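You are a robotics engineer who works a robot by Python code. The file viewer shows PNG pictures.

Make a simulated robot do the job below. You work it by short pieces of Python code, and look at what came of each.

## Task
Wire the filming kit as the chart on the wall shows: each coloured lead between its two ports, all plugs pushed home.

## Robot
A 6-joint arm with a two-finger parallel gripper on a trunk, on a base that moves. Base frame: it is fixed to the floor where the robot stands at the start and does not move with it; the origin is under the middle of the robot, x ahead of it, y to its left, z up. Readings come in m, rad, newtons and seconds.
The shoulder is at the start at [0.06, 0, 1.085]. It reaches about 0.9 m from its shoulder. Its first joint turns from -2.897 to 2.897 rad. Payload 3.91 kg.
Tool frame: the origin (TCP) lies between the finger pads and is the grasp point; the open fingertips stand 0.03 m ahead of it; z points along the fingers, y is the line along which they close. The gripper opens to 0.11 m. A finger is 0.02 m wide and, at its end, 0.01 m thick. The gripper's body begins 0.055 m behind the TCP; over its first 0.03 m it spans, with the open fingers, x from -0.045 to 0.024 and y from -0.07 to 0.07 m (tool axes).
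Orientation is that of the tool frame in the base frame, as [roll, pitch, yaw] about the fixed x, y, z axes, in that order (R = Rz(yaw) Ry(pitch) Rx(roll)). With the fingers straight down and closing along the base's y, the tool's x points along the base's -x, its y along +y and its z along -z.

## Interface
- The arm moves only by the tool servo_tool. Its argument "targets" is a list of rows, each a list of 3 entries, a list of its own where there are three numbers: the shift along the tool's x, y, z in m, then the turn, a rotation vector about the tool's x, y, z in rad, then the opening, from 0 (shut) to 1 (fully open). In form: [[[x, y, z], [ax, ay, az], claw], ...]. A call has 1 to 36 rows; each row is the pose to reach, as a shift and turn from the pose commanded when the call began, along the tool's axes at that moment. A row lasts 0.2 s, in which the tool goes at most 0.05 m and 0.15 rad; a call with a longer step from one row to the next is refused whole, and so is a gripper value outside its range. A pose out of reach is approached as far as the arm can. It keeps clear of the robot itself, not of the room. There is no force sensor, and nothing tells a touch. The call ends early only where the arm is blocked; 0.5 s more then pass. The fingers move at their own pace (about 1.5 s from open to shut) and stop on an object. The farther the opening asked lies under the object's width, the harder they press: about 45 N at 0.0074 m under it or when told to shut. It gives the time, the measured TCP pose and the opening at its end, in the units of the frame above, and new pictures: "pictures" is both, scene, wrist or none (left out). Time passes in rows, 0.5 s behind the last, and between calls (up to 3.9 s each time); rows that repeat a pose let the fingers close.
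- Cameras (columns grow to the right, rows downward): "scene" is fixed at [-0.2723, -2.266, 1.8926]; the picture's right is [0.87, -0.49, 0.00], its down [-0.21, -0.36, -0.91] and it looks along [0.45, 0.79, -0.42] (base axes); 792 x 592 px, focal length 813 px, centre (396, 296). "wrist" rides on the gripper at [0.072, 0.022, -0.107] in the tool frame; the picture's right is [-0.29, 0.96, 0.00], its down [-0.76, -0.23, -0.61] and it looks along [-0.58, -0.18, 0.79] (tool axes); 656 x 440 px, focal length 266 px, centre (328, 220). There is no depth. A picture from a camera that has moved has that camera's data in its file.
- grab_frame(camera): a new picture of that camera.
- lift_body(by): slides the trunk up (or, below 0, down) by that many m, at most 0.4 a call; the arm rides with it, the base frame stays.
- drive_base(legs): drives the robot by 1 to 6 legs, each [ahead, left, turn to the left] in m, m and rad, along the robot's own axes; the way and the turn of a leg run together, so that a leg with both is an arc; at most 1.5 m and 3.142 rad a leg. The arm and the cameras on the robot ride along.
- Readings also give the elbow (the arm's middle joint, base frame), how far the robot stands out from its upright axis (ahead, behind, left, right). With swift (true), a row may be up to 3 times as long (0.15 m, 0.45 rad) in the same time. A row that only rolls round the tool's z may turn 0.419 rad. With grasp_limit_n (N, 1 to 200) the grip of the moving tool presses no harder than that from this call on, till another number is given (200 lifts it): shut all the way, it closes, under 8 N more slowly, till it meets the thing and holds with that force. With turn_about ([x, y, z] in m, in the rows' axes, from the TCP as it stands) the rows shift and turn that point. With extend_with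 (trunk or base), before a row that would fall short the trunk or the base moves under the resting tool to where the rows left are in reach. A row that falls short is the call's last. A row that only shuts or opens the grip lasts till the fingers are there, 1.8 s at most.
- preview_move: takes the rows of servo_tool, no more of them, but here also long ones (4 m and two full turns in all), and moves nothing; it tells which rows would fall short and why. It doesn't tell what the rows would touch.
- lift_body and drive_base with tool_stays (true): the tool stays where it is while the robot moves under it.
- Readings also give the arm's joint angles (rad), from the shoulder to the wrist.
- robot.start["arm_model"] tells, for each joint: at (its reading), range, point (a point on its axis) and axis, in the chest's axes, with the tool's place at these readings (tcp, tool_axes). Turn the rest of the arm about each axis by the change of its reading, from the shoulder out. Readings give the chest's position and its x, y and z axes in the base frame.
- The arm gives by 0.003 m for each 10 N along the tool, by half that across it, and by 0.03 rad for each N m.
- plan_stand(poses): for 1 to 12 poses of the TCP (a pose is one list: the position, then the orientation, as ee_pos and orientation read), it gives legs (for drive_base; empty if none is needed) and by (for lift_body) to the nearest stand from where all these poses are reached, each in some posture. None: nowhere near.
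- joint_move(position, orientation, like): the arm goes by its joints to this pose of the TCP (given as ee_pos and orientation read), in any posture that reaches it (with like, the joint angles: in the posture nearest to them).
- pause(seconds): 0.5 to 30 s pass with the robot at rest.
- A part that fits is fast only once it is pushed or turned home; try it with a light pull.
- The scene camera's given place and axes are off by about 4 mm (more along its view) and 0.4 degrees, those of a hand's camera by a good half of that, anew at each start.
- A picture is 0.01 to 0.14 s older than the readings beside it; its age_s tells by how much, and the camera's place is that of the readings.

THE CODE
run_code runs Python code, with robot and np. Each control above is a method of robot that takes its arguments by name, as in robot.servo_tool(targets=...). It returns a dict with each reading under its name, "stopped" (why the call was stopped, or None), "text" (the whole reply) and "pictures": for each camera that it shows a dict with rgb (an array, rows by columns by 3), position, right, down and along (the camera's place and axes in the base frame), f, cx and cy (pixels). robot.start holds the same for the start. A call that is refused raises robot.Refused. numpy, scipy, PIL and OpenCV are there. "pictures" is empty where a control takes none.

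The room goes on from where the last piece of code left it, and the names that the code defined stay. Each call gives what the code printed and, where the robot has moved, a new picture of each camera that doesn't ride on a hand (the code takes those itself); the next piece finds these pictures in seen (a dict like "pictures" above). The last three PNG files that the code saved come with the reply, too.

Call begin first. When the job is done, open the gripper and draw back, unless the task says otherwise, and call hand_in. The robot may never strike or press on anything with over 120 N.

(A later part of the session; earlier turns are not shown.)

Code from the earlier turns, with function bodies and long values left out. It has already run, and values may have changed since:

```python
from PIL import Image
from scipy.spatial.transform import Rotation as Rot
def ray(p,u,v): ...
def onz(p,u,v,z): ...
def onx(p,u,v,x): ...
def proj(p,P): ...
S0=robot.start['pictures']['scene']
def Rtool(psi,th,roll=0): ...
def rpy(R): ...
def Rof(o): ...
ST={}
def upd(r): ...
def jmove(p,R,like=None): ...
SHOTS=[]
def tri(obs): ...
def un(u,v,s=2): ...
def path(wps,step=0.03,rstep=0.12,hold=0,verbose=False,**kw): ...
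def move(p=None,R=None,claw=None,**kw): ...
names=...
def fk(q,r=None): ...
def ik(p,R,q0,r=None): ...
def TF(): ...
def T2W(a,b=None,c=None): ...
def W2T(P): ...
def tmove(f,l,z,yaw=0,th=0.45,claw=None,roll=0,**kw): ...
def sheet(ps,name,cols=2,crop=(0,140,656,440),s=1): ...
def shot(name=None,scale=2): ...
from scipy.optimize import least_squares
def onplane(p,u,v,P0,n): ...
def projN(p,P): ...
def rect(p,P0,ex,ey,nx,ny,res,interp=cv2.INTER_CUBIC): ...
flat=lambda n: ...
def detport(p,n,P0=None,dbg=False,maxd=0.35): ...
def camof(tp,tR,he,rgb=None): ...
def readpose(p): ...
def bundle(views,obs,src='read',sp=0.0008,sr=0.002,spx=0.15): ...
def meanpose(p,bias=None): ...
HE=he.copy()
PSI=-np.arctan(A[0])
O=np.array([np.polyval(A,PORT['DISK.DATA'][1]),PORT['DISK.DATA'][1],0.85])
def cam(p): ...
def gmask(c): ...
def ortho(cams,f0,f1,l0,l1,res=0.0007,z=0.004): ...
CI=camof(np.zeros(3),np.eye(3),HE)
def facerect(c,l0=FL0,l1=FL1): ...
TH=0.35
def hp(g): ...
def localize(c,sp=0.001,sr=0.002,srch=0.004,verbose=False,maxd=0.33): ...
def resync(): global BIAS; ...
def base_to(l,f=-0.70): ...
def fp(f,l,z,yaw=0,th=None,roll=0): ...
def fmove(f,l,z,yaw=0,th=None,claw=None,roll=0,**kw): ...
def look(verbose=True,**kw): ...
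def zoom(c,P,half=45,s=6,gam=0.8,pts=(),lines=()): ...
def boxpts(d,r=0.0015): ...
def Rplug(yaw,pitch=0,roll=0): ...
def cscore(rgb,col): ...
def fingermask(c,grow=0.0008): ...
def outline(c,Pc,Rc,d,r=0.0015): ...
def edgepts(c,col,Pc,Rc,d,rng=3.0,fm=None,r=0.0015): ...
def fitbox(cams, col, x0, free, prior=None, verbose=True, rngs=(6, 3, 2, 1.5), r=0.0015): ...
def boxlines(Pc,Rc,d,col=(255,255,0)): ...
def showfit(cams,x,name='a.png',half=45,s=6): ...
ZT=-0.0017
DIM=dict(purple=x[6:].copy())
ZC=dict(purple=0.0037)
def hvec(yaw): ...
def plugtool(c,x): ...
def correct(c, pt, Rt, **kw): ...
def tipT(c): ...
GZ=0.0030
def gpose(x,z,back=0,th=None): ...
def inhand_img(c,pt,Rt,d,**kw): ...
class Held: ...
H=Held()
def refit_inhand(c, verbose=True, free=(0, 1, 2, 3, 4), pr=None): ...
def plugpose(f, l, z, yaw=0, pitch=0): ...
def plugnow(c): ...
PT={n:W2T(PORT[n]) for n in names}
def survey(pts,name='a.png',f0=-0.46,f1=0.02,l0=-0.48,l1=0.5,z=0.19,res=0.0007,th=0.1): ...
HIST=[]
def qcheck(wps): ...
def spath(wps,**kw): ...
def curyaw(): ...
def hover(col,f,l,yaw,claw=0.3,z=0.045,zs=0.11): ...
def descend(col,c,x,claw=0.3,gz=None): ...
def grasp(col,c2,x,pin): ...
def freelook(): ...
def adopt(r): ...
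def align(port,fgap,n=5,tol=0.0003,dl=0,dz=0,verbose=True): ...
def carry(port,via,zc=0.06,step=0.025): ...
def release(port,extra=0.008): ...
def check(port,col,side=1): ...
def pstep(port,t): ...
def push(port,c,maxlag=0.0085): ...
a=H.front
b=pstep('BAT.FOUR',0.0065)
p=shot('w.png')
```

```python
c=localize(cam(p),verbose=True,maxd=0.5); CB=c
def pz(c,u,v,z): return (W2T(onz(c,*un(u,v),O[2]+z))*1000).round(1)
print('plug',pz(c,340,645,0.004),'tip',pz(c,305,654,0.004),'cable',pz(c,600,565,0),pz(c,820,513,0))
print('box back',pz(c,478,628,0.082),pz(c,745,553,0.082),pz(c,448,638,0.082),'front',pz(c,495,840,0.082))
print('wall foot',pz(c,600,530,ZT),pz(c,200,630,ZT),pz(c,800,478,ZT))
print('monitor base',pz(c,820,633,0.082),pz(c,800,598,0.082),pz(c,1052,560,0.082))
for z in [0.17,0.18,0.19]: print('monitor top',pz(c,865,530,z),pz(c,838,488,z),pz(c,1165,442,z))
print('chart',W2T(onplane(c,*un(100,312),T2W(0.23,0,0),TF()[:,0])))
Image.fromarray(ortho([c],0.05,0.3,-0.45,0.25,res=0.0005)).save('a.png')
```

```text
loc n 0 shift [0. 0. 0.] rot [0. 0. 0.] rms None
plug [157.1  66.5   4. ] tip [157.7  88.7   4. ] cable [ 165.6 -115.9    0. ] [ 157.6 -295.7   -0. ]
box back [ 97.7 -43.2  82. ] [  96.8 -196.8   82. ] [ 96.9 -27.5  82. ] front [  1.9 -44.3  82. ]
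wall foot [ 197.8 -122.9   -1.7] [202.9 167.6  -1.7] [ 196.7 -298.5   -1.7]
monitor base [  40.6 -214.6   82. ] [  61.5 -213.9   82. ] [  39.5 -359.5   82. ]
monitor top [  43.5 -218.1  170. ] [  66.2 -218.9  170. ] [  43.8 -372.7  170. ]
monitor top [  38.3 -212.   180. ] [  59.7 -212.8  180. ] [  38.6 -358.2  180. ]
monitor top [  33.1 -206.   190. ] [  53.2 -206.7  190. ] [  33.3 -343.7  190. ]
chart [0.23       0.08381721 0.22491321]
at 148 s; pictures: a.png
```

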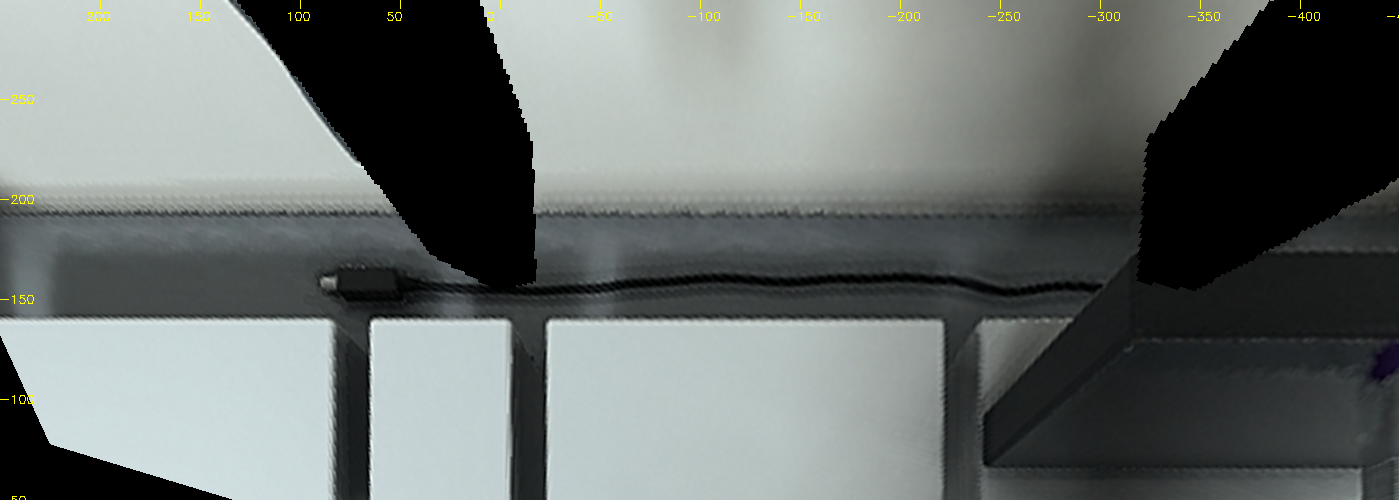

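```python
pc=[s for s in SHOTS if s['tp'][2]>1.26 and s['tp'][0]>0.7][0]
a=meanpose(pc); cch=camof(a[0],a[1],HE,pc['rgb'])
P,e=tri([(cch,*un(921,669)),(S0,460+787/6,80+1244/6)]); print('chart br',W2T(P),e)
P,e=tri([(cch,*un(88,391)),(S0,460+111/6,80+98/6)]); print('chart tl',W2T(P),e)
P,e=tri([(cch,*un(484,759)),(CB,*un(6,228))]); print('purple tl',W2T(P),e)
P,e=tri([(cch,*un(492,795)),(CB,*un(55,292))]); print('purple bl',W2T(P),e)
for a in [(240,428),(1060,262),(100,290),(1150,125)]:
    for xx in (0.024,0.018,0.012): print(a,onx(CI,*un(*a),xx).round(4))
# chest corner from the scene pictures
obs=[((-0.0013,-0.0001,1.0848,0),(150,325)),((-0.031,-0.5815,1.0852,-0.078),(201,426)),((0.1187,-0.6128,1.0847,-0.078),(266,412)),((0.1185,-0.6125,1.0048,-0.078),(269,443))]
f=lambda d: np.concatenate([proj(S0,np.array(o[:3])+Rot.from_euler('z',o[3]).apply(d))-u for o,u in obs])
s=least_squares(f,[0.15,-0.1,-0.25]); print(s.x,s.fun.round(1))
Image.fromarray(seen['scene']['rgb'][280:520,130:370]).resize((960,960),Image.LANCZOS).save('a.png')
print(ST['r']['text'])
```

```text
chart br [ 0.19446239 -0.26497227  0.24254771] [array([1.17, 1.65]), array([-0.42,  1.1 ])]
chart tl [0.19117759 0.28634242 0.59963398] [array([3.33, 1.66]), array([1.1 , 0.89])]
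purple tl [0.20530622 0.07213255 0.27386148] [array([-0.04, -0.28]), array([0.37, 0.51])]
purple bl [0.19700674 0.06947689 0.25172895] [array([-0.16, -0.7 ]), array([0.87, 1.09])]
(240, 428) [ 0.024   0.054  -0.0569]
(240, 428) [ 0.018   0.0581 -0.0512]
(240, 428) [ 0.012   0.0622 -0.0455]
(1060, 262) [ 0.024  -0.0542 -0.0564]
(1060, 262) [ 0.018  -0.0638 -0.0507]
(1060, 262) [ 0.012  -0.0734 -0.0449]
(100, 290) [ 0.024   0.0542 -0.0749]
(100, 290) [ 0.018   0.0583 -0.0715]
(100, 290) [ 0.012   0.0625 -0.068 ]
(1150, 125) [ 0.024  -0.0533 -0.075 ]
(1150, 125) [ 0.018  -0.0628 -0.0716]
(1150, 125) [ 0.012  -0.0723 -0.0681]
[ 0.15765215 -0.04337232 -0.26898353] [ 1.2 -1.2  0.1 -0.8 -0.1  2.6 -1.1 -0.8]
time_s: 147.9
ee_pos: [0.8592, -0.7971, 1.1133]
orientation: [3.139, 0.122, 3.064]
opening: 0.1101
joint angles: [0.0, 1.087, 0.0, 0.457, 0.003, 1.47, 0.0]
elbow: [0.4965, -0.7728, 1.3379]
joints allow a turn about the tool's z of: [2.967, -2.967]
trunk travel left (down, up): [-0.586, 0.004]
robot x, y, heading: [0.1301, -0.7417, -0.078]
stands out: [0.77, 0.296, 0.296, 0.296]
chest position: [0.1321, -0.7437, 1.1436]
chest axes: [[0.997, -0.0773, -0.0013], [0.0773, 0.997, -0.0005], [0.0013, 0.0004, 1.0]]
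at 148 s; pictures: a.png
```

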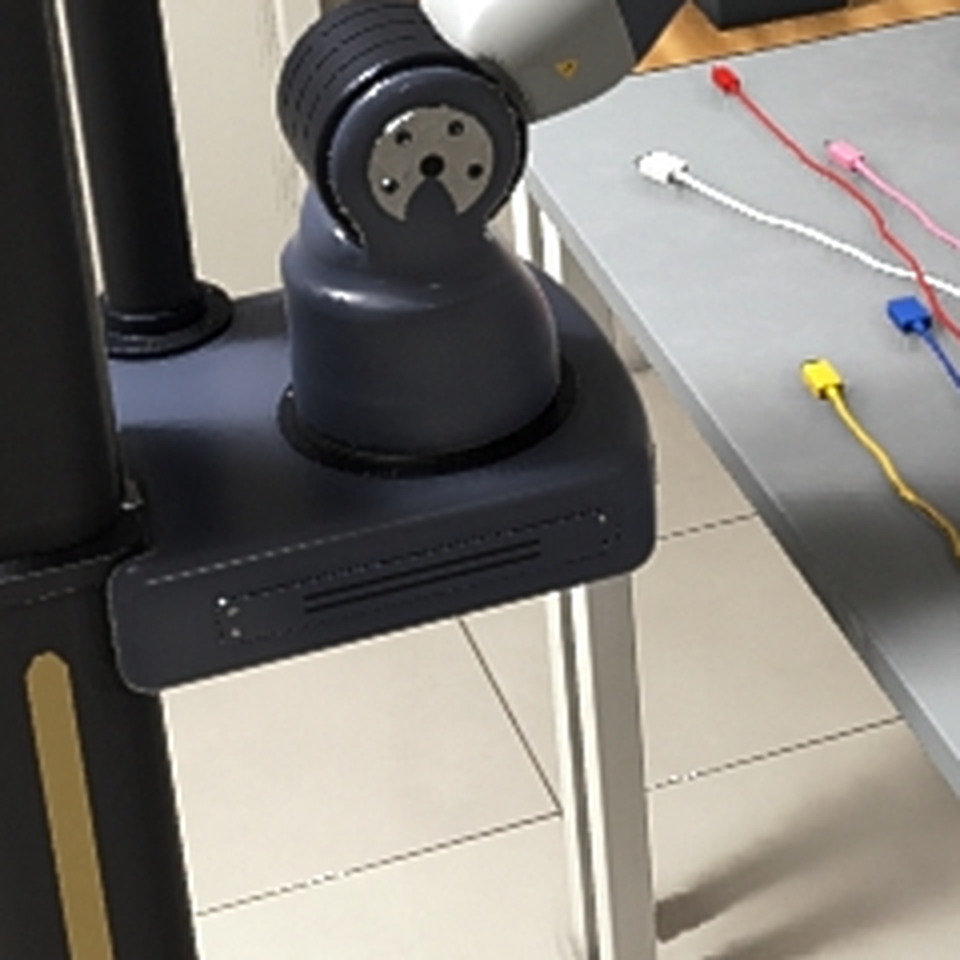

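```python
spath([(T2W(-0.08,-0.13,0.32),Rtool(PSI,0.2),1.0),(T2W(-0.2,-0.05,0.33),Rtool(PSI,0.3),1.0)],step=0.04)
r=upd(robot.lift_body(by=-0.14)); resync()
base_to(0.15); HIST.clear()
V=[]
spath([(*fp(-0.14,0.38,0.09,0,0.5),0.7),(*fp(-0.135,0.397,0.04,0,0.7),0.7)],step=0.035,hold=2); V.append(freelook())
fmove(-0.095,0.397,0.06,0,0.3,hold=2); V.append(freelook())
spath([(*fp(-0.08,0.385,0.09,1.62,TH),0.3),(*fp(-0.075,0.385,0.045,1.62,TH),0.3)],hold=2); V.append(freelook())
print([c['n'] for c in V])
x,E=fitbox(V,'green',[-0.075,0.397,0.0037,1.62,0,0,0.029,0.012,0.0105],list(range(9)))
showfit(V,x)
```

```text
base [-0.6986  0.1506  0.1535] None tcp [-0.1973  0.2315  0.1913]
[23, 21, 15]
green pos [-74.65 397.27   4.41] ypr [ 1.686  0.002 -0.034] dims [28.87 12.55 10.09] n [70, 101, 100] mad 0.18
at 163 s; pictures: scene, a.png
```

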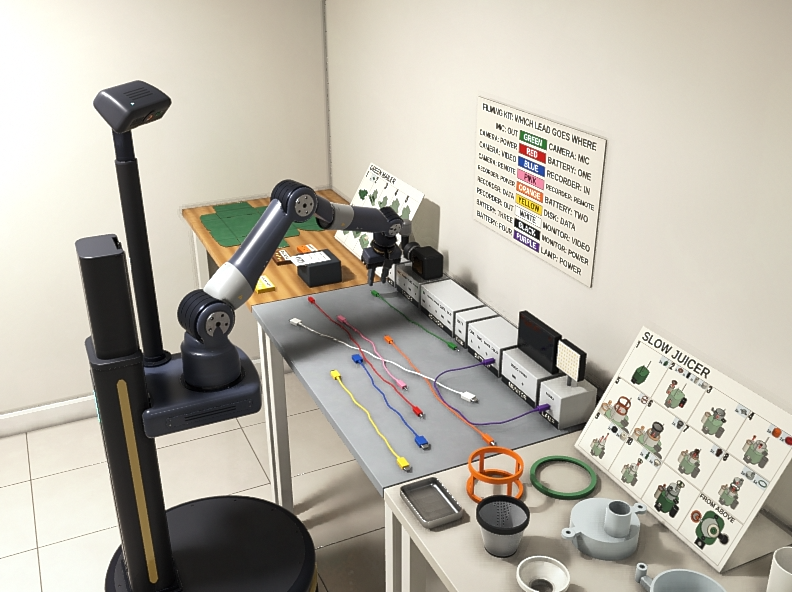

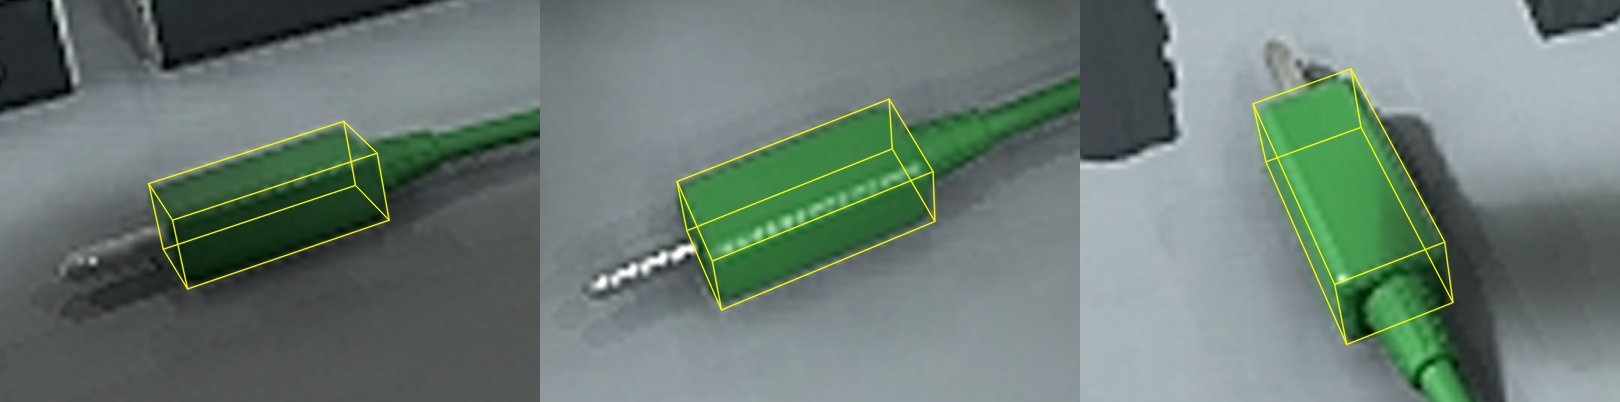

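```python
_pl=np.array([PT[n][1] for n in names])[::-1]; _pz=np.array([PT[n][2] for n in names])[::-1]
def zwarp(l): return np.interp(l,_pl,_pz)-0.0398
for k in ('green','red','pink','orange','black'): DIM[k]=DIM['purple'].copy(); ZC[k]=0.0037
PIN=dict(green=0.014,pink=0.014,red=0.010,orange=0.010,purple=0.010,black=0.010)
def hover(col,f,l,yaw,claw=0.3,z=0.045,zs=0.11):
    x=np.array([f,l,ZC[col]+zwarp(l),yaw,0,0,*DIM[col]])
    cur=W2T(ST['cp']+0.03*ST['cR'][:,2]); wps=[]
    if cur[2]<zs-0.005: wps.append((ST['cp']+np.array([0,0,zs-cur[2]]),None,None))
    y0=curyaw()
    if abs(yaw-y0)>2.0: 
        P=(cur+x[:3])/2; wps.append((*fp(min(P[0],-0.13),P[1],max(zs,cur[2]),(y0+yaw)/2),None))
    wps+=[(*gpose(x,zs,0.012),claw),(*gpose(x,z,0.012),claw,0.025)]
    spath(wps,step=0.04,hold=2)
    c=freelook(); x,E=fitbox([c],col,x,[0,1,3],rngs=(10,6,3,2,1.5)); return c,x
x[2]=ZC['green']+zwarp(x[1]); x[4:6]=0; x[6:]=DIM['green']
c1,c2,x=descend('green',V[-1],x,claw=0.24,gz=GZ+zwarp(x[1]))
r=grasp('green',c2,x,PIN['green']); adopt(r)
```

```text
green pos [-74.7  396.83   4.47] ypr [1.704 0.    0.   ] dims [29.16 12.34 10.47] n [105] mad 0.17
green pos [-74.83 396.51   4.47] ypr [1.707 0.    0.   ] dims [29.16 12.34 10.47] n [114] mad 0.17
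tip [-73.58 395.77   3.35] plug in tool [-1.23  1.14 29.26] yaw err 0.002
open 0.0118 tip z 4.35
in hand [-0.38  0.22 29.14] shift in plug axes [-0.84  0.42 -0.18] rot [0.    0.002 0.   ] n 19
at 168 s; pictures: scene, g.png
```

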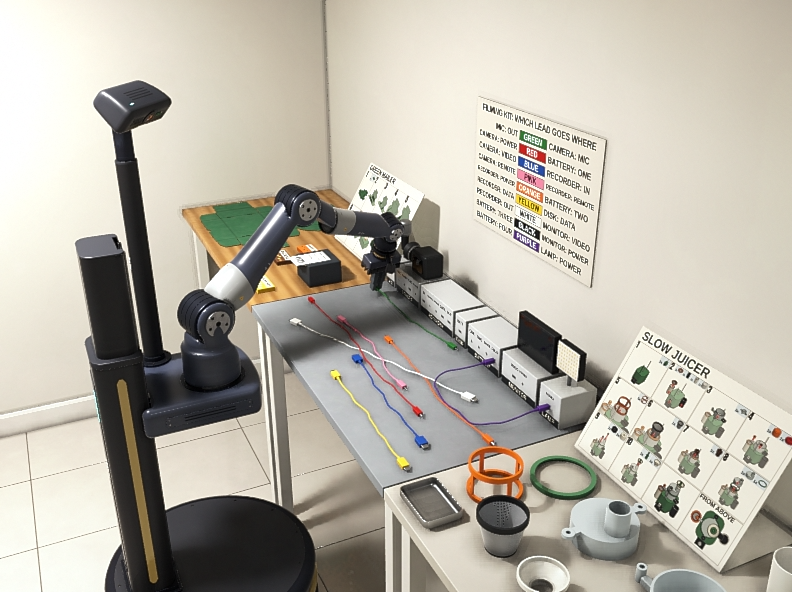

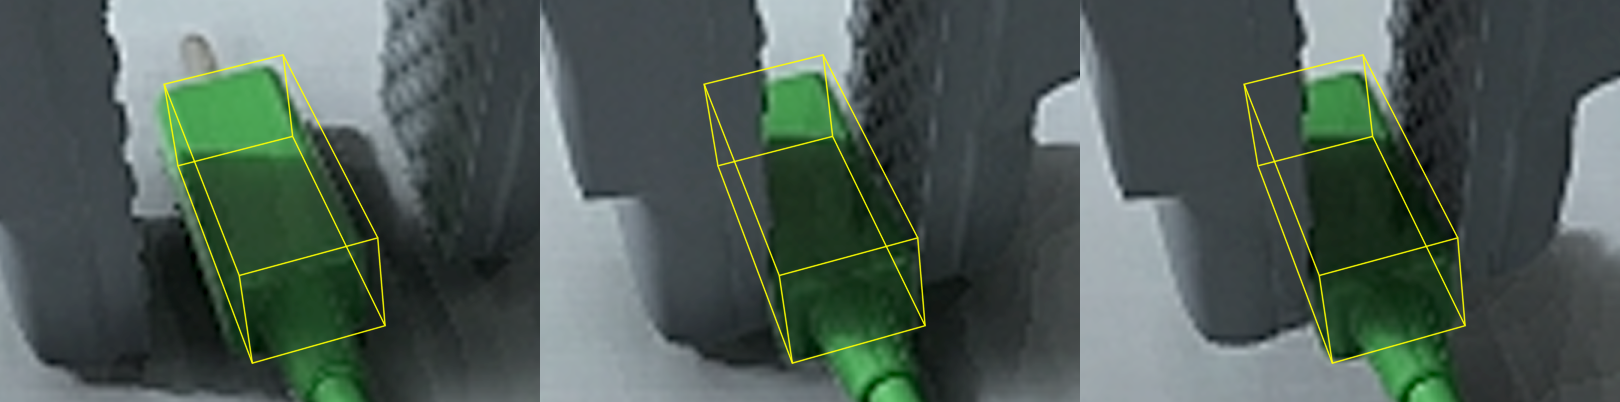

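```python
PRI=[0.0003,0.0003,0.0007,0.002,0.005,0.002,1,1,1]
c4=freelook(); r=refit_inhand(c4,pr=PRI); adopt(r)
def carry(port,via,zc=0.06,step=0.025):
    l=PT[port][1]
    wps=[(*plugpose(*v),None) for v in via]+[(*plugpose(-0.05,l,zc,0),None),(*plugpose(-H.pin-0.012,l,PT[port][2],0),None,0.012),(*plugpose(-H.pin-0.004,l,PT[port][2],0),None,0.005)]
    spath(wps,step=step,hold=2)
    c=look(); r=refit_inhand(c,pr=PRI); return c,r
spath([(*plugpose(-0.12,0.42,0.07,1.85),None),(*plugpose(-0.23,0.45,0.19,1.95),None)],step=0.025,hold=1)
shot('w.png');
```

```text
in hand [-8.300e-01  2.000e-02  3.001e+01] shift in plug axes [-0.12  0.22 -0.84] rot [ 0. -0.  0.] n 18
at 170 s; pictures: scene, w.png
```

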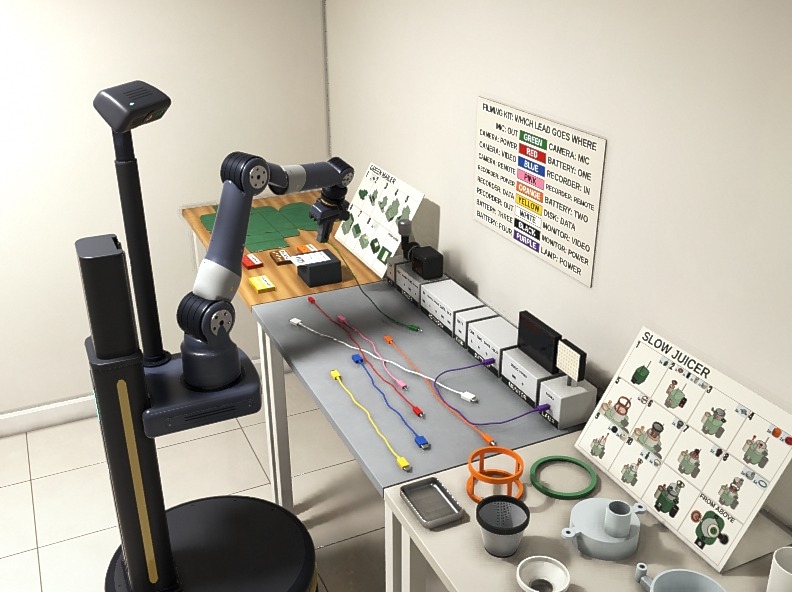

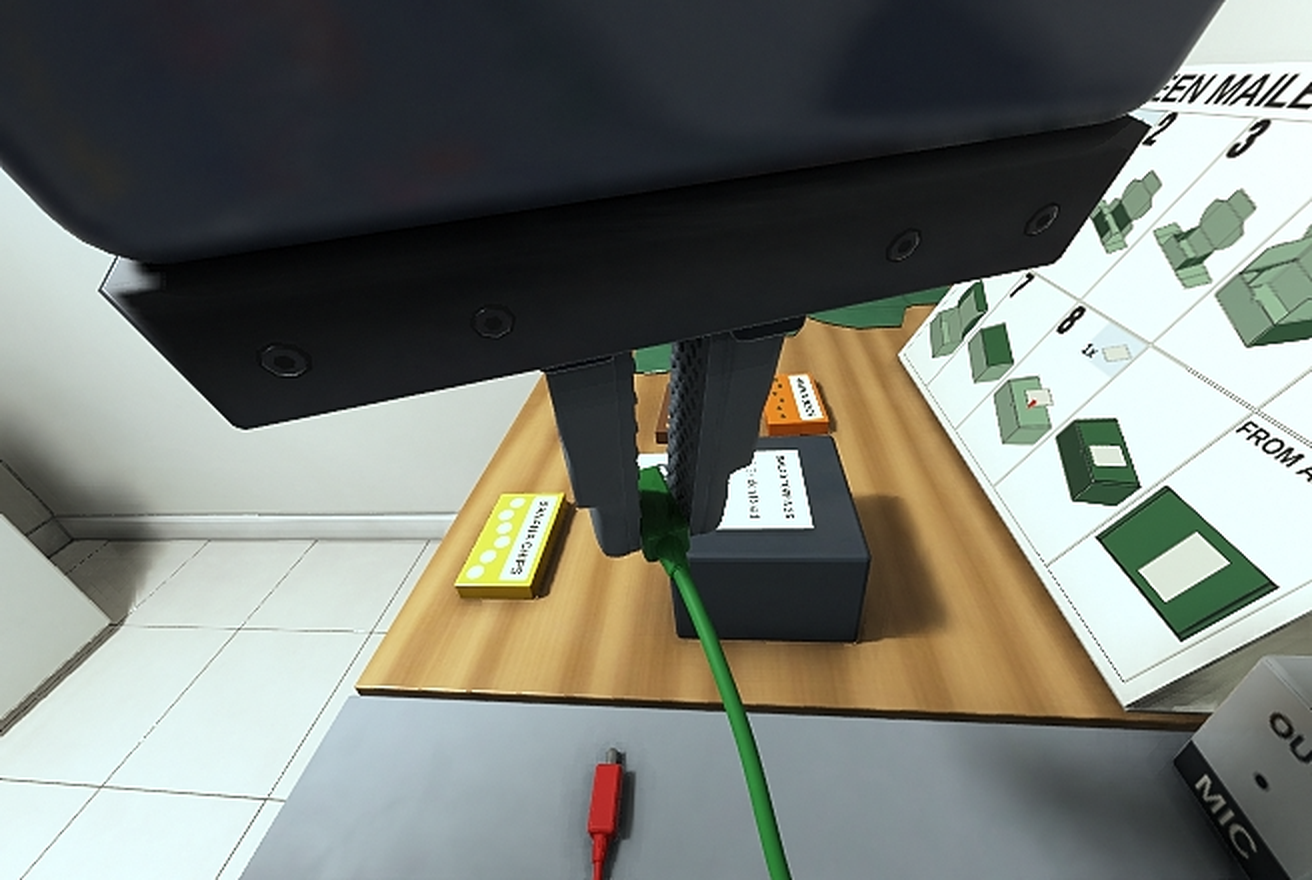

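```python
print(W2T(onz(seen['scene'],414,328,0.855)))
c,r=carry('MIC.OUT',[(-0.17,0.445,0.13,0.9),(-0.11,0.445,0.08,0)])
for i in range(4):
    Fr,Tp,e=plugnow(c); print(ST['r']['time_s'],((Tp-PT['MIC.OUT'])*1000).round(2),e.round(4))
    move(hold=2); c=look(verbose=False)
c=align('MIC.OUT',H.pin+0.003)
shot('w.png');
```

```text
[-0.07321257  0.14718517  0.0034    ]
loc n 20 shift [ 0.51 -0.05  0.39] rot [-0.   0.5 -0.6] rms 0.22
in hand [-0.82 -0.04 30.22] shift in plug axes [-0.06  0.16 -1.04] rot [0. 0. 0.] n 18
176.1 [-3.17 -0.05 -0.27] [ 0.0008  0.0028 -0.0008]
176.8 [-3.   -0.02 -0.08] [ 0.0006  0.002  -0.0009]
177.5 [-3.02 -0.03 -0.1 ] [ 0.0007  0.002  -0.0008]
178.2 [-3.03 -0.03 -0.1 ] [ 0.0007  0.002  -0.0009]
align n 20 err mm [-0.03 -0.02 -0.09] ypr [ 0.0007  0.002  -0.0008]
at 179 s; pictures: scene, w.png
```

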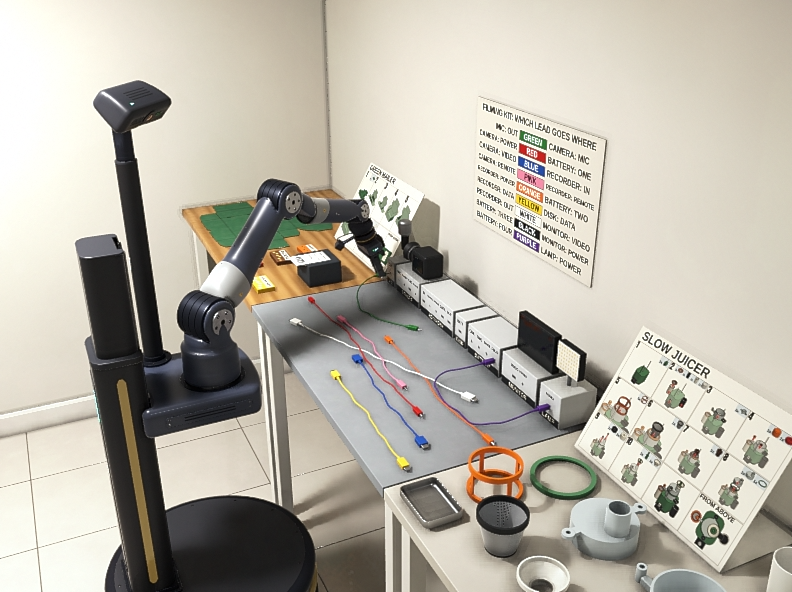

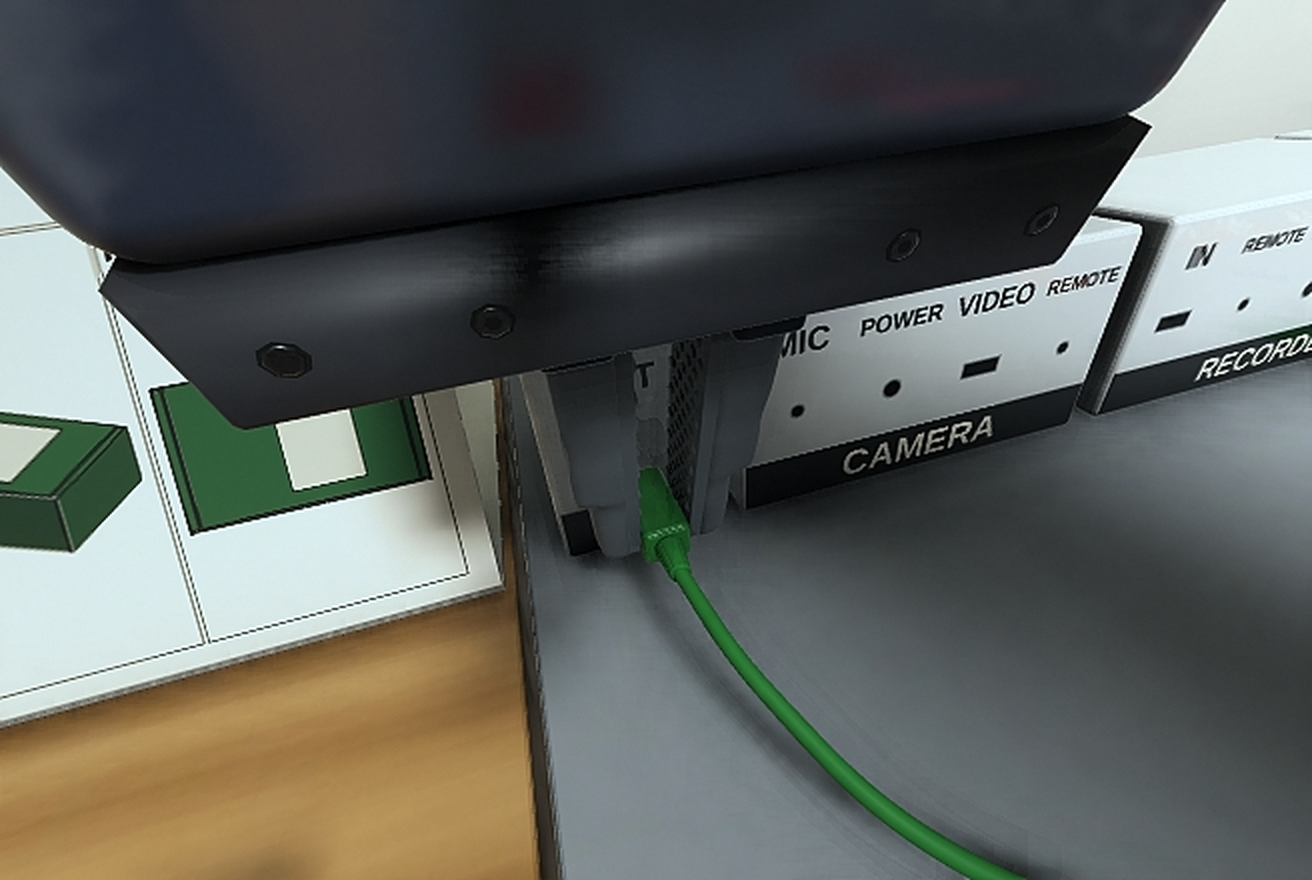

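```python
ok=push('MIC.OUT',c); print(ok)
if ok: release('MIC.OUT'); check('MIC.OUT','green',side=-1)
```

```text
cmd -13.0 front -12.74  l -0.25 z -0.08 [ 0.0005  0.0025 -0.0009] 20
 cmd -10.5 front -10.93  l -0.30 z 0.26 [ 0.0006  0.0029 -0.0005] 21
 cmd -8.0 front -9.34  l -0.25 z 0.32 [-0.0002  0.0054 -0.0016] 21
 cmd -5.5 front -6.68  l -0.30 z 0.28 [ 0.0007  0.0047 -0.0008] 21
 cmd -3.0 front -5.80  l -0.28 z 0.33 [-0.0003  0.0068 -0.0016] 20
 cmd -0.5 front -4.33  l -0.21 z 0.38 [-0.0009  0.0094 -0.0021] 21
 cmd 3.5 front -0.02  l -0.28 z 0.30 [ 0.0011  0.0079 -0.0012] 20
 cmd 5.0 front -0.07  l -0.21 z 0.35 [-0.0002  0.0112 -0.0028] 20
in hand [-0.24  0.15 29.14] shift in plug axes [-0.97  0.35 -0.22] rot [-0.     0.002  0.   ] n 19
True
green pos [-15.33 445.    40.83] ypr [0. 0. 0.] dims [29.16 12.34 10.47] n [68] mad 0.11
at 188 s; pictures: scene, p.png, c.png
```

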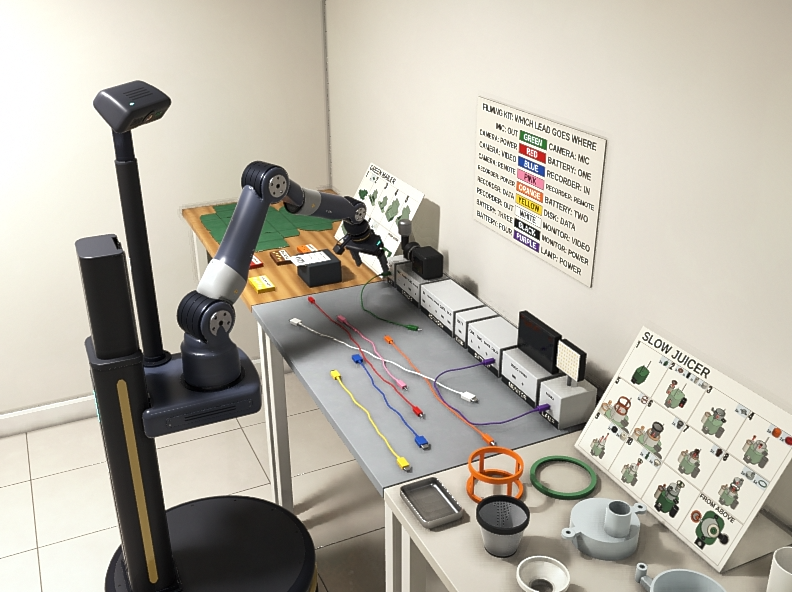

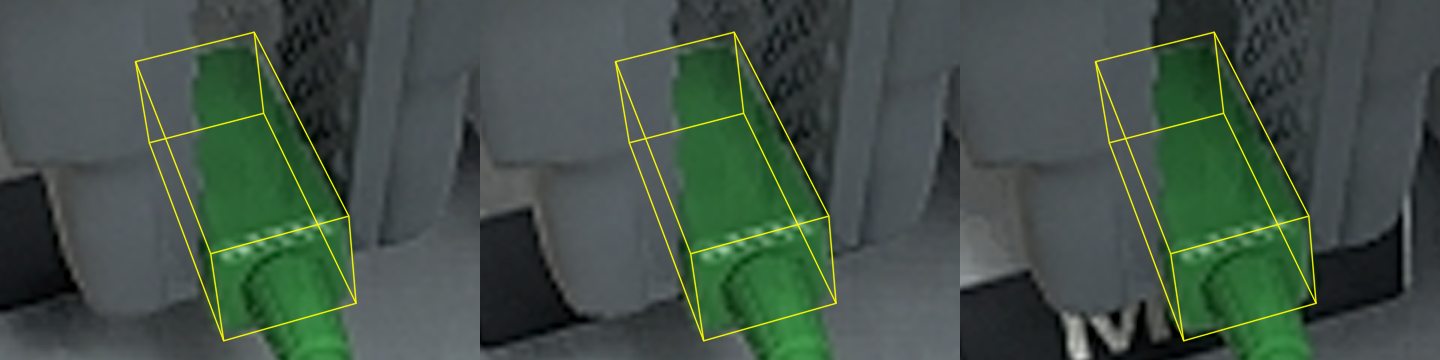

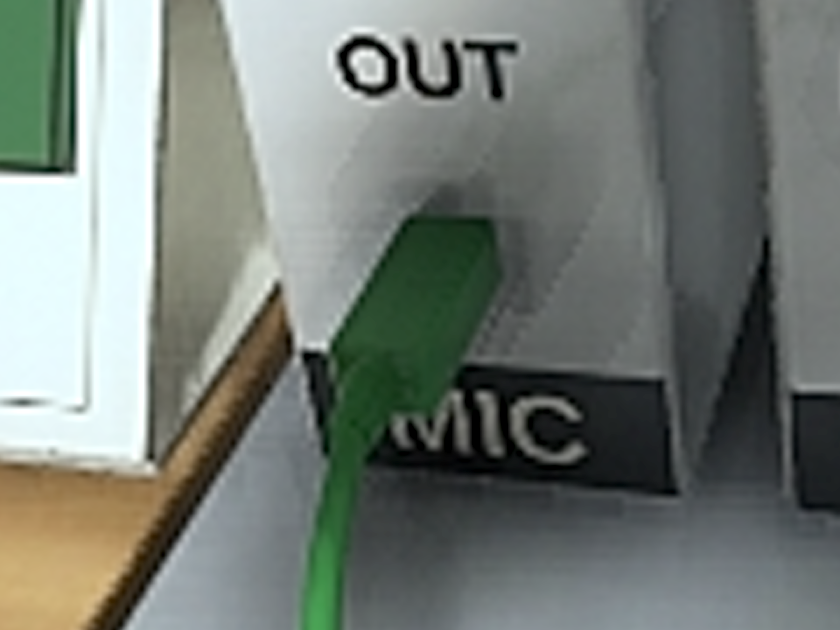

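```python
cs=survey([(-0.15,0.33),(-0.15,0.1)])
```

```text
at 192 s; pictures: scene, a.png
```

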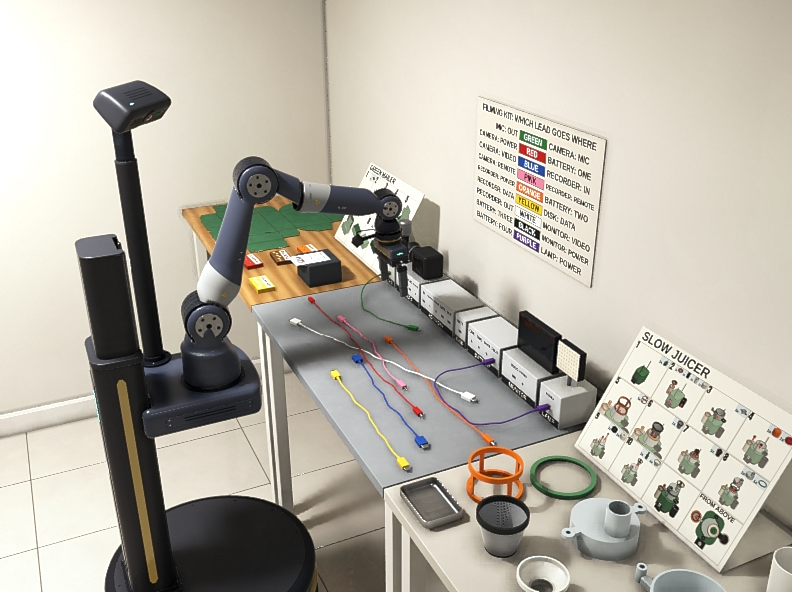

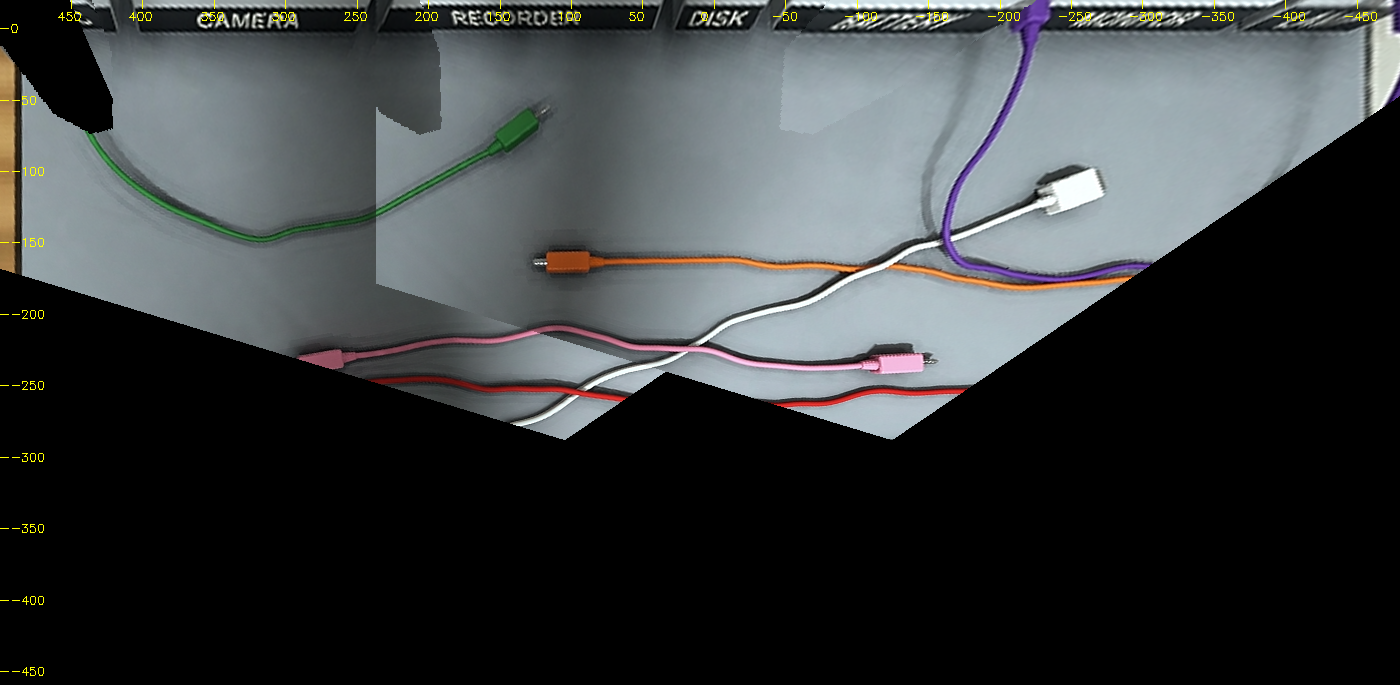

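```python
def grasp(col,c2,x,pin):
    H.col=col; H.d=x[6:].copy(); H.ref=c2; H.x=x.copy(); H.pin=pin
    move(claw=0.0,hold=2,grasp_limit_n=40); c3=freelook(); print('open',ST['open'],'tip z',round(tipT(c3)[2]*1000,2))
    pt,Rt=plugtool(c2,x); H.pt0=pt.copy()
    ax=Rt[:,0].copy(); ax[1]=0; ax/=np.linalg.norm(ax); H.Rt=np.c_[ax,[0,1,0],np.cross(ax,[0,1,0])]
    pt[1]=-0.0002; H.pt=pt
    H.x[:3]=W2T(c2['tp']+c2['tR']@pt); H.x[3:6]=Rot.from_matrix(TF().T@c2['tR']@H.Rt).as_euler('ZYX')
    path([(ST['cp']+np.array([0,0,0.02]),None,None)],step=0.01,hold=1)
    c4=freelook(); r=refit_inhand(c4,pr=PRI); adopt(r)
    Image.fromarray(np.hstack([inhand_img(c,H.pt,H.Rt,H.d,half=45,s=6) for c in (c2,c3,c4)])).save('g.png')
    return r
def pick(col,f,l,yaw,claw=0.24):
    HIST.clear()
    c,x=hover(col,f,l,yaw,claw=max(claw,0.3))
    if np.hypot(x[0]-f,x[1]-l)>0.008 or abs(x[3]-yaw)>0.25:
        showfit([c],x); raise RuntimeError('fit is far from the guess')
    c1,c2,x=descend(col,c,x,claw=claw,gz=GZ+zwarp(l))
    pt,Rt=plugtool(c2,x)
    if abs(pt[1])>0.002 or abs(tipT(c2)[2]-GZ-zwarp(l))>0.0012 or abs(Rt[1,0])>0.05:
        showfit([c,c1,c2],x); shot('w.png'); ST['pend']=(c2,x); raise RuntimeError('check before closing')
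    return grasp(col,c2,x,PIN[col])
pick('green',-0.072,0.138,-0.91)
c,r=carry('CAM.MIC',[(-0.08,0.17,0.08,-0.8),(-0.10,0.30,0.10,-0.3),(-0.09,0.383,0.08,0)])
c=align('CAM.MIC',H.pin+0.003)
shot('w.png');
```

```text
green pos [-73.36 137.47   3.99] ypr [-0.916  0.     0.   ] dims [29.16 12.34 10.47] n [98] mad 0.18
green pos [-73.28 137.33   3.99] ypr [-0.908  0.     0.   ] dims [29.16 12.34 10.47] n [103] mad 0.16
green pos [-73.34 137.38   3.99] ypr [-0.908  0.     0.   ] dims [29.16 12.34 10.47] n [108] mad 0.23
tip [-74.47 137.87   4.02] plug in tool [-1.01  0.6  30.4 ] yaw err 0.004
open 0.0118 tip z 4.3
in hand [ 0.45  0.09 29.13] shift in plug axes [-1.81  0.29  0.69] rot [ 0.    -0.001  0.   ] n 21
loc n 26 shift [0.44 0.44 0.96] rot [0.8 0.5 1.5] rms 0.21
in hand [ 0.38 -0.05 29.43] shift in plug axes [-1.64  0.15  0.43] rot [ 0.    -0.003  0.   ] n 21
align n 26 err mm [-0.17  0.36 -0.47] ypr [0.0028 0.001  0.001 ]
align n 27 err mm [-0.28  0.38 -0.39] ypr [0.0028 0.0011 0.001 ]
align n 27 err mm [-0.28  0.38 -0.42] ypr [0.0028 0.0011 0.001 ]
align n 26 err mm [-0.19 -0.6   0.48] ypr [0.0028 0.0013 0.0009]
align n 26 err mm [-0.17 -0.54  0.42] ypr [0.0028 0.0012 0.0009]
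align n 26 err mm [ 0.33  0.1  -0.42] ypr [0.0028 0.0013 0.0009]
at 207 s; pictures: scene, g.png, w.png
```

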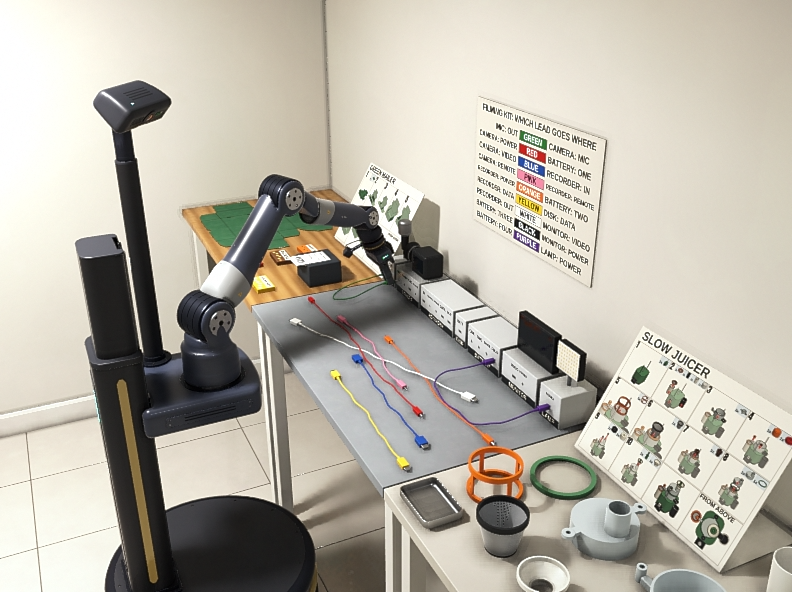

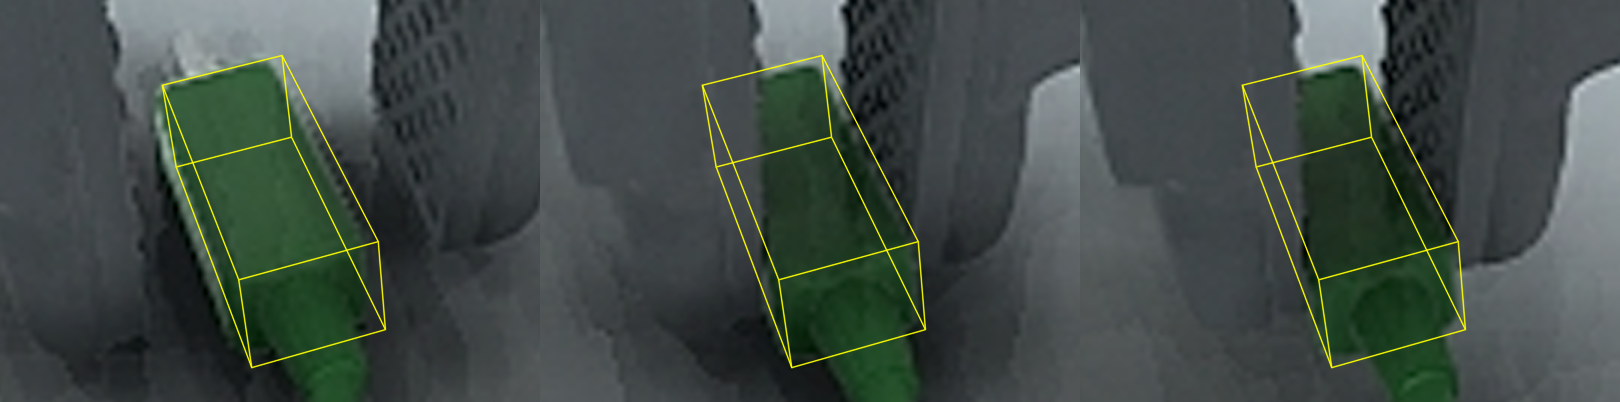

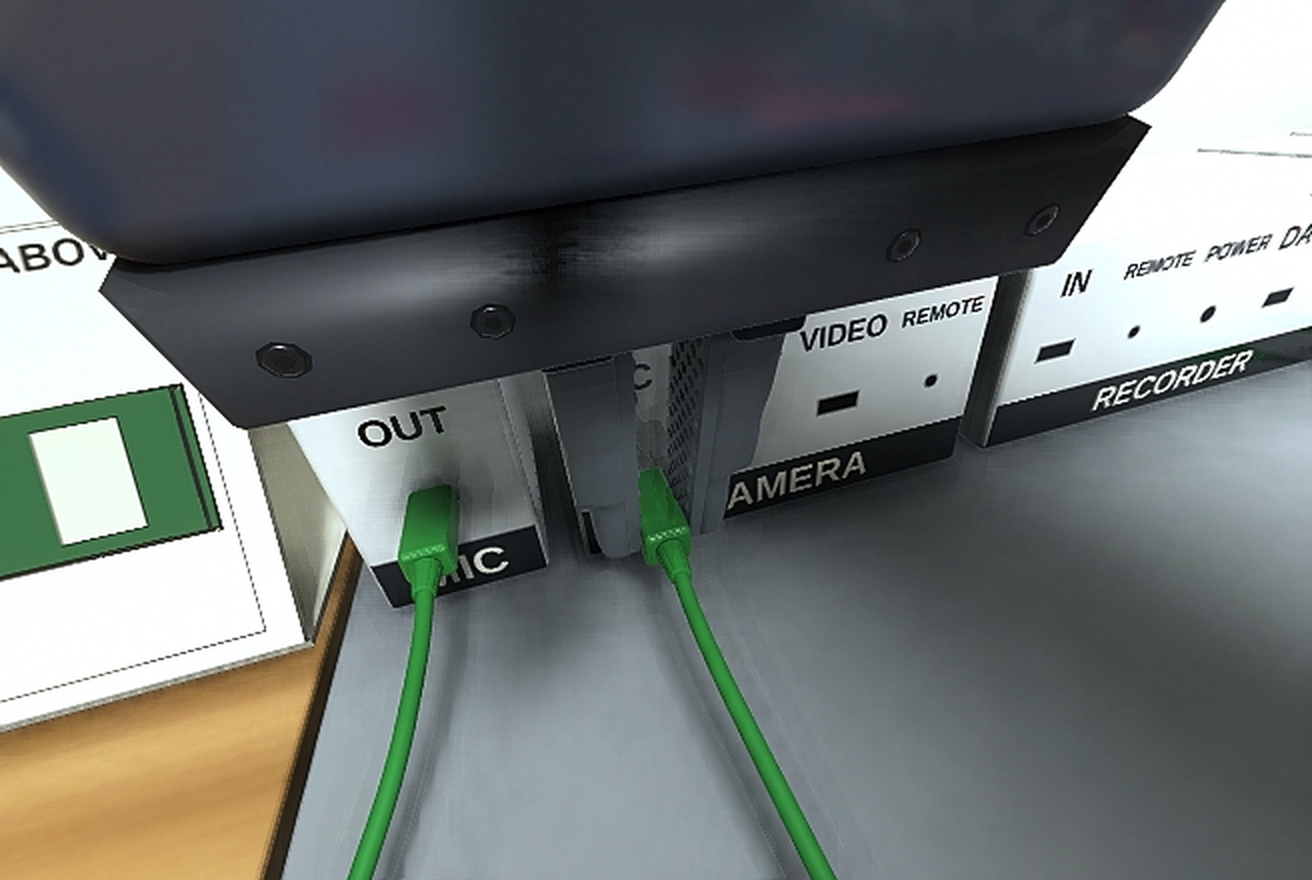

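```python
def refit_inhand(c,verbose=True,pr=None):
    p0=H.ref['tR'].T@(T2W(H.x[:3])-H.ref['tp'])+getattr(H,'drift',np.zeros(3)); R0=H.Rt
    v=p0+R0[:,0]*0.012+R0[:,2]*0.005-CI['position']; v[1]=0; v/=np.linalg.norm(v); nrm=np.cross(v,[0,1,0]); 
    if nrm@R0[:,2]<0: nrm=-nrm
    cc=dict(CI); cc['rgb']=c['rgb']; cc['open']=c['open']; fm=fingermask(cc); y=np.zeros(3)
    pose=lambda y:(p0+nrm*y[0]+np.array([0,y[1],0]),R0@Rot.from_rotvec([0,y[2],0]).as_matrix())
    for rng in (3,2,1.5):
        E=edgepts(cc,H.col,*pose(y),H.d,rng,fm)
        if len(E)<5: break
        def res(y):
            _,eq=outline(cc,*pose(y),H.d); return np.r_[(E@eq[:,:2].T+eq[:,2]).max(1)/0.5,y/np.array([0.0008,0.0003,0.004])]
        y=least_squares(res,y,loss='soft_l1',x_scale=[1e-3,1e-3,0.02]).x
    pt,Rt=pose(y)
    if verbose: print('in hand',(pt*1000).round(2),'across ray %.2f lateral %.2f pitch %.3f'%(y[0]*1000,y[1]*1000,y[2]),'n',len(E))
    return pt,Rt,y,E
def align(port,fgap,n=4,tol=0.0003,dl=0,dz=0,verbose=True):
    l,z=PT[port][1]+dl,PT[port][2]+dz; f0=PT[port][0]
    for i in range(n+1):
        c=look(verbose=False); Fr,Tp,e=plugnow(c)
        err=np.array([Fr[0]-(f0-fgap),Tp[1]-l,Tp[2]-z])
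        if verbose: print('align n',c['n'],'err mm',(err*1000).round(2),'ypr',e.round(4))
        if i==n or (np.abs(err[1:]).max()<tol and abs(err[0])<0.0012 and np.abs(e).max()<0.01): break
        if np.abs(e).max()>=0.01:
            pt_,Rt_=plugpose(f0-fgap,l,z); P=ST['cp']+(pt_-c['tp']); R=Rt_@c['tR'].T@ST['cR']
        else: P=ST['cp']-TF()@err*(0.8 if np.abs(err).max()<0.0015 else 1); R=ST['cR']
        path([(P-TF()[:,0]*0.008,R,None,0.008),(P,R,None,0.004)],hold=3)
    return c
H.drift=np.zeros(3)
r=refit_inhand(c); adopt(r)
c=align('CAM.MIC',H.pin+0.003)
ok=push('CAM.MIC',c); print(ok)
if ok: release('CAM.MIC'); check('CAM.MIC','green',side=-1)
```

```text
in hand [-0.37 -0.27 30.82] across ray -0.77 lateral -0.07 pitch -0.004 n 22
align n 27 err mm [ 1.68  0.1  -1.72] ypr [0.0028 0.0012 0.0009]
align n 26 err mm [-0.46  0.48  0.49] ypr [0.0029 0.0004 0.0011]
align n 26 err mm [ 0.36 -0.3  -0.29] ypr [0.0028 0.0011 0.0008]
 cmd -13.0 front -13.61  l -0.54 z 0.41 [0.0028 0.001  0.0011] 27
 cmd -10.5 front -11.95  l -0.21 z -0.10 [0.0034 0.0036 0.001 ] 27
 cmd -8.0 front -9.60  l -0.17 z -0.57 [0.0027 0.0073 0.0008] 27
 cmd -5.5 front -7.06  l -0.21 z -0.57 [0.0036 0.0065 0.0017] 27
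 cmd -3.0 front -5.69  l -0.18 z -0.58 [0.0025 0.0087 0.0007] 27
 cmd -0.5 front -4.72  l -0.18 z -0.56 [0.0031 0.0113 0.0003] 25
 cmd 3.5 front -0.28  l -0.19 z -0.55 [0.0037 0.012  0.0006] 26
 cmd 5.0 front 0.33  l -0.19 z -0.52 [0.004  0.0136 0.0006] 27
 cmd 6.5 front 0.34  l -0.18 z -0.52 [ 0.003   0.0158 -0.0007] 27
in hand [-0.32 -0.21 30.85] across ray -0.83 lateral -0.01 pitch -0.006 n 22
True
green pos [-15.19 382.89  40.62] ypr [0. 0. 0.] dims [29.16 12.34 10.47] n [54] mad 0.16
at 220 s; pictures: scene, p.png, c.png
```

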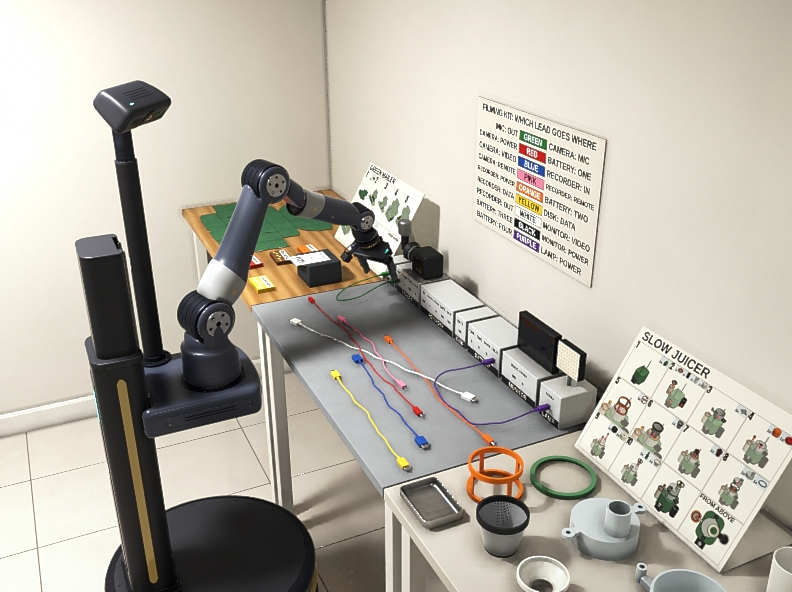

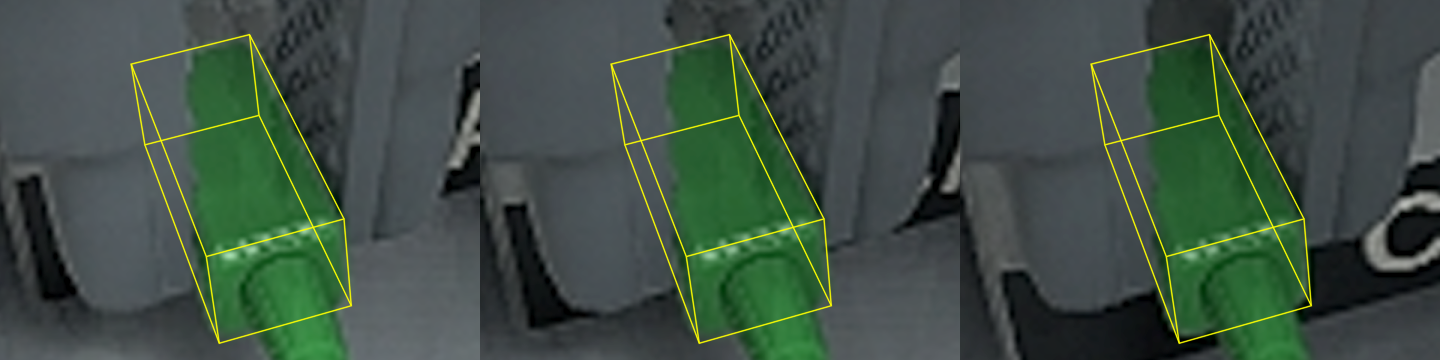

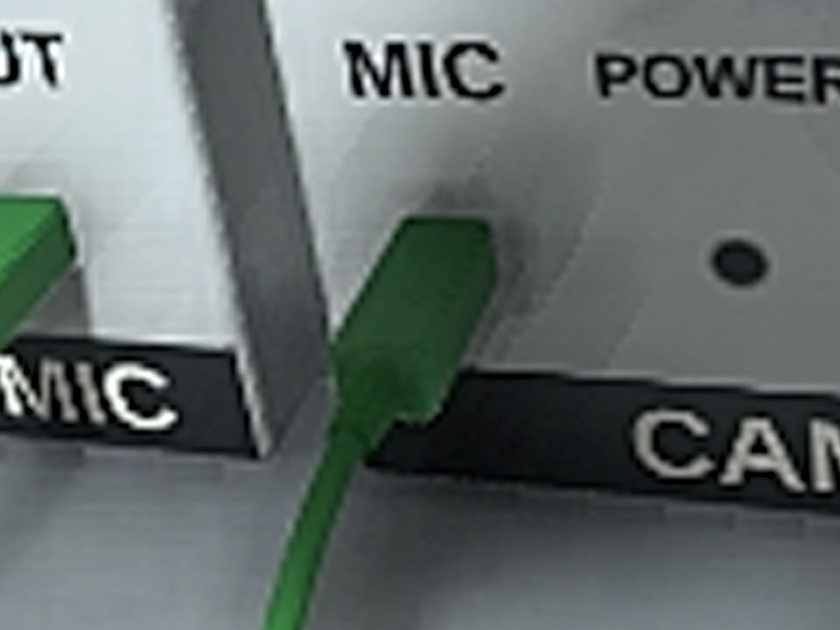

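```python
cs=survey([(-0.17,0.33),(-0.30,0.30),(-0.28,0.0)])
```

```text
at 227 s; pictures: scene, a.png
```

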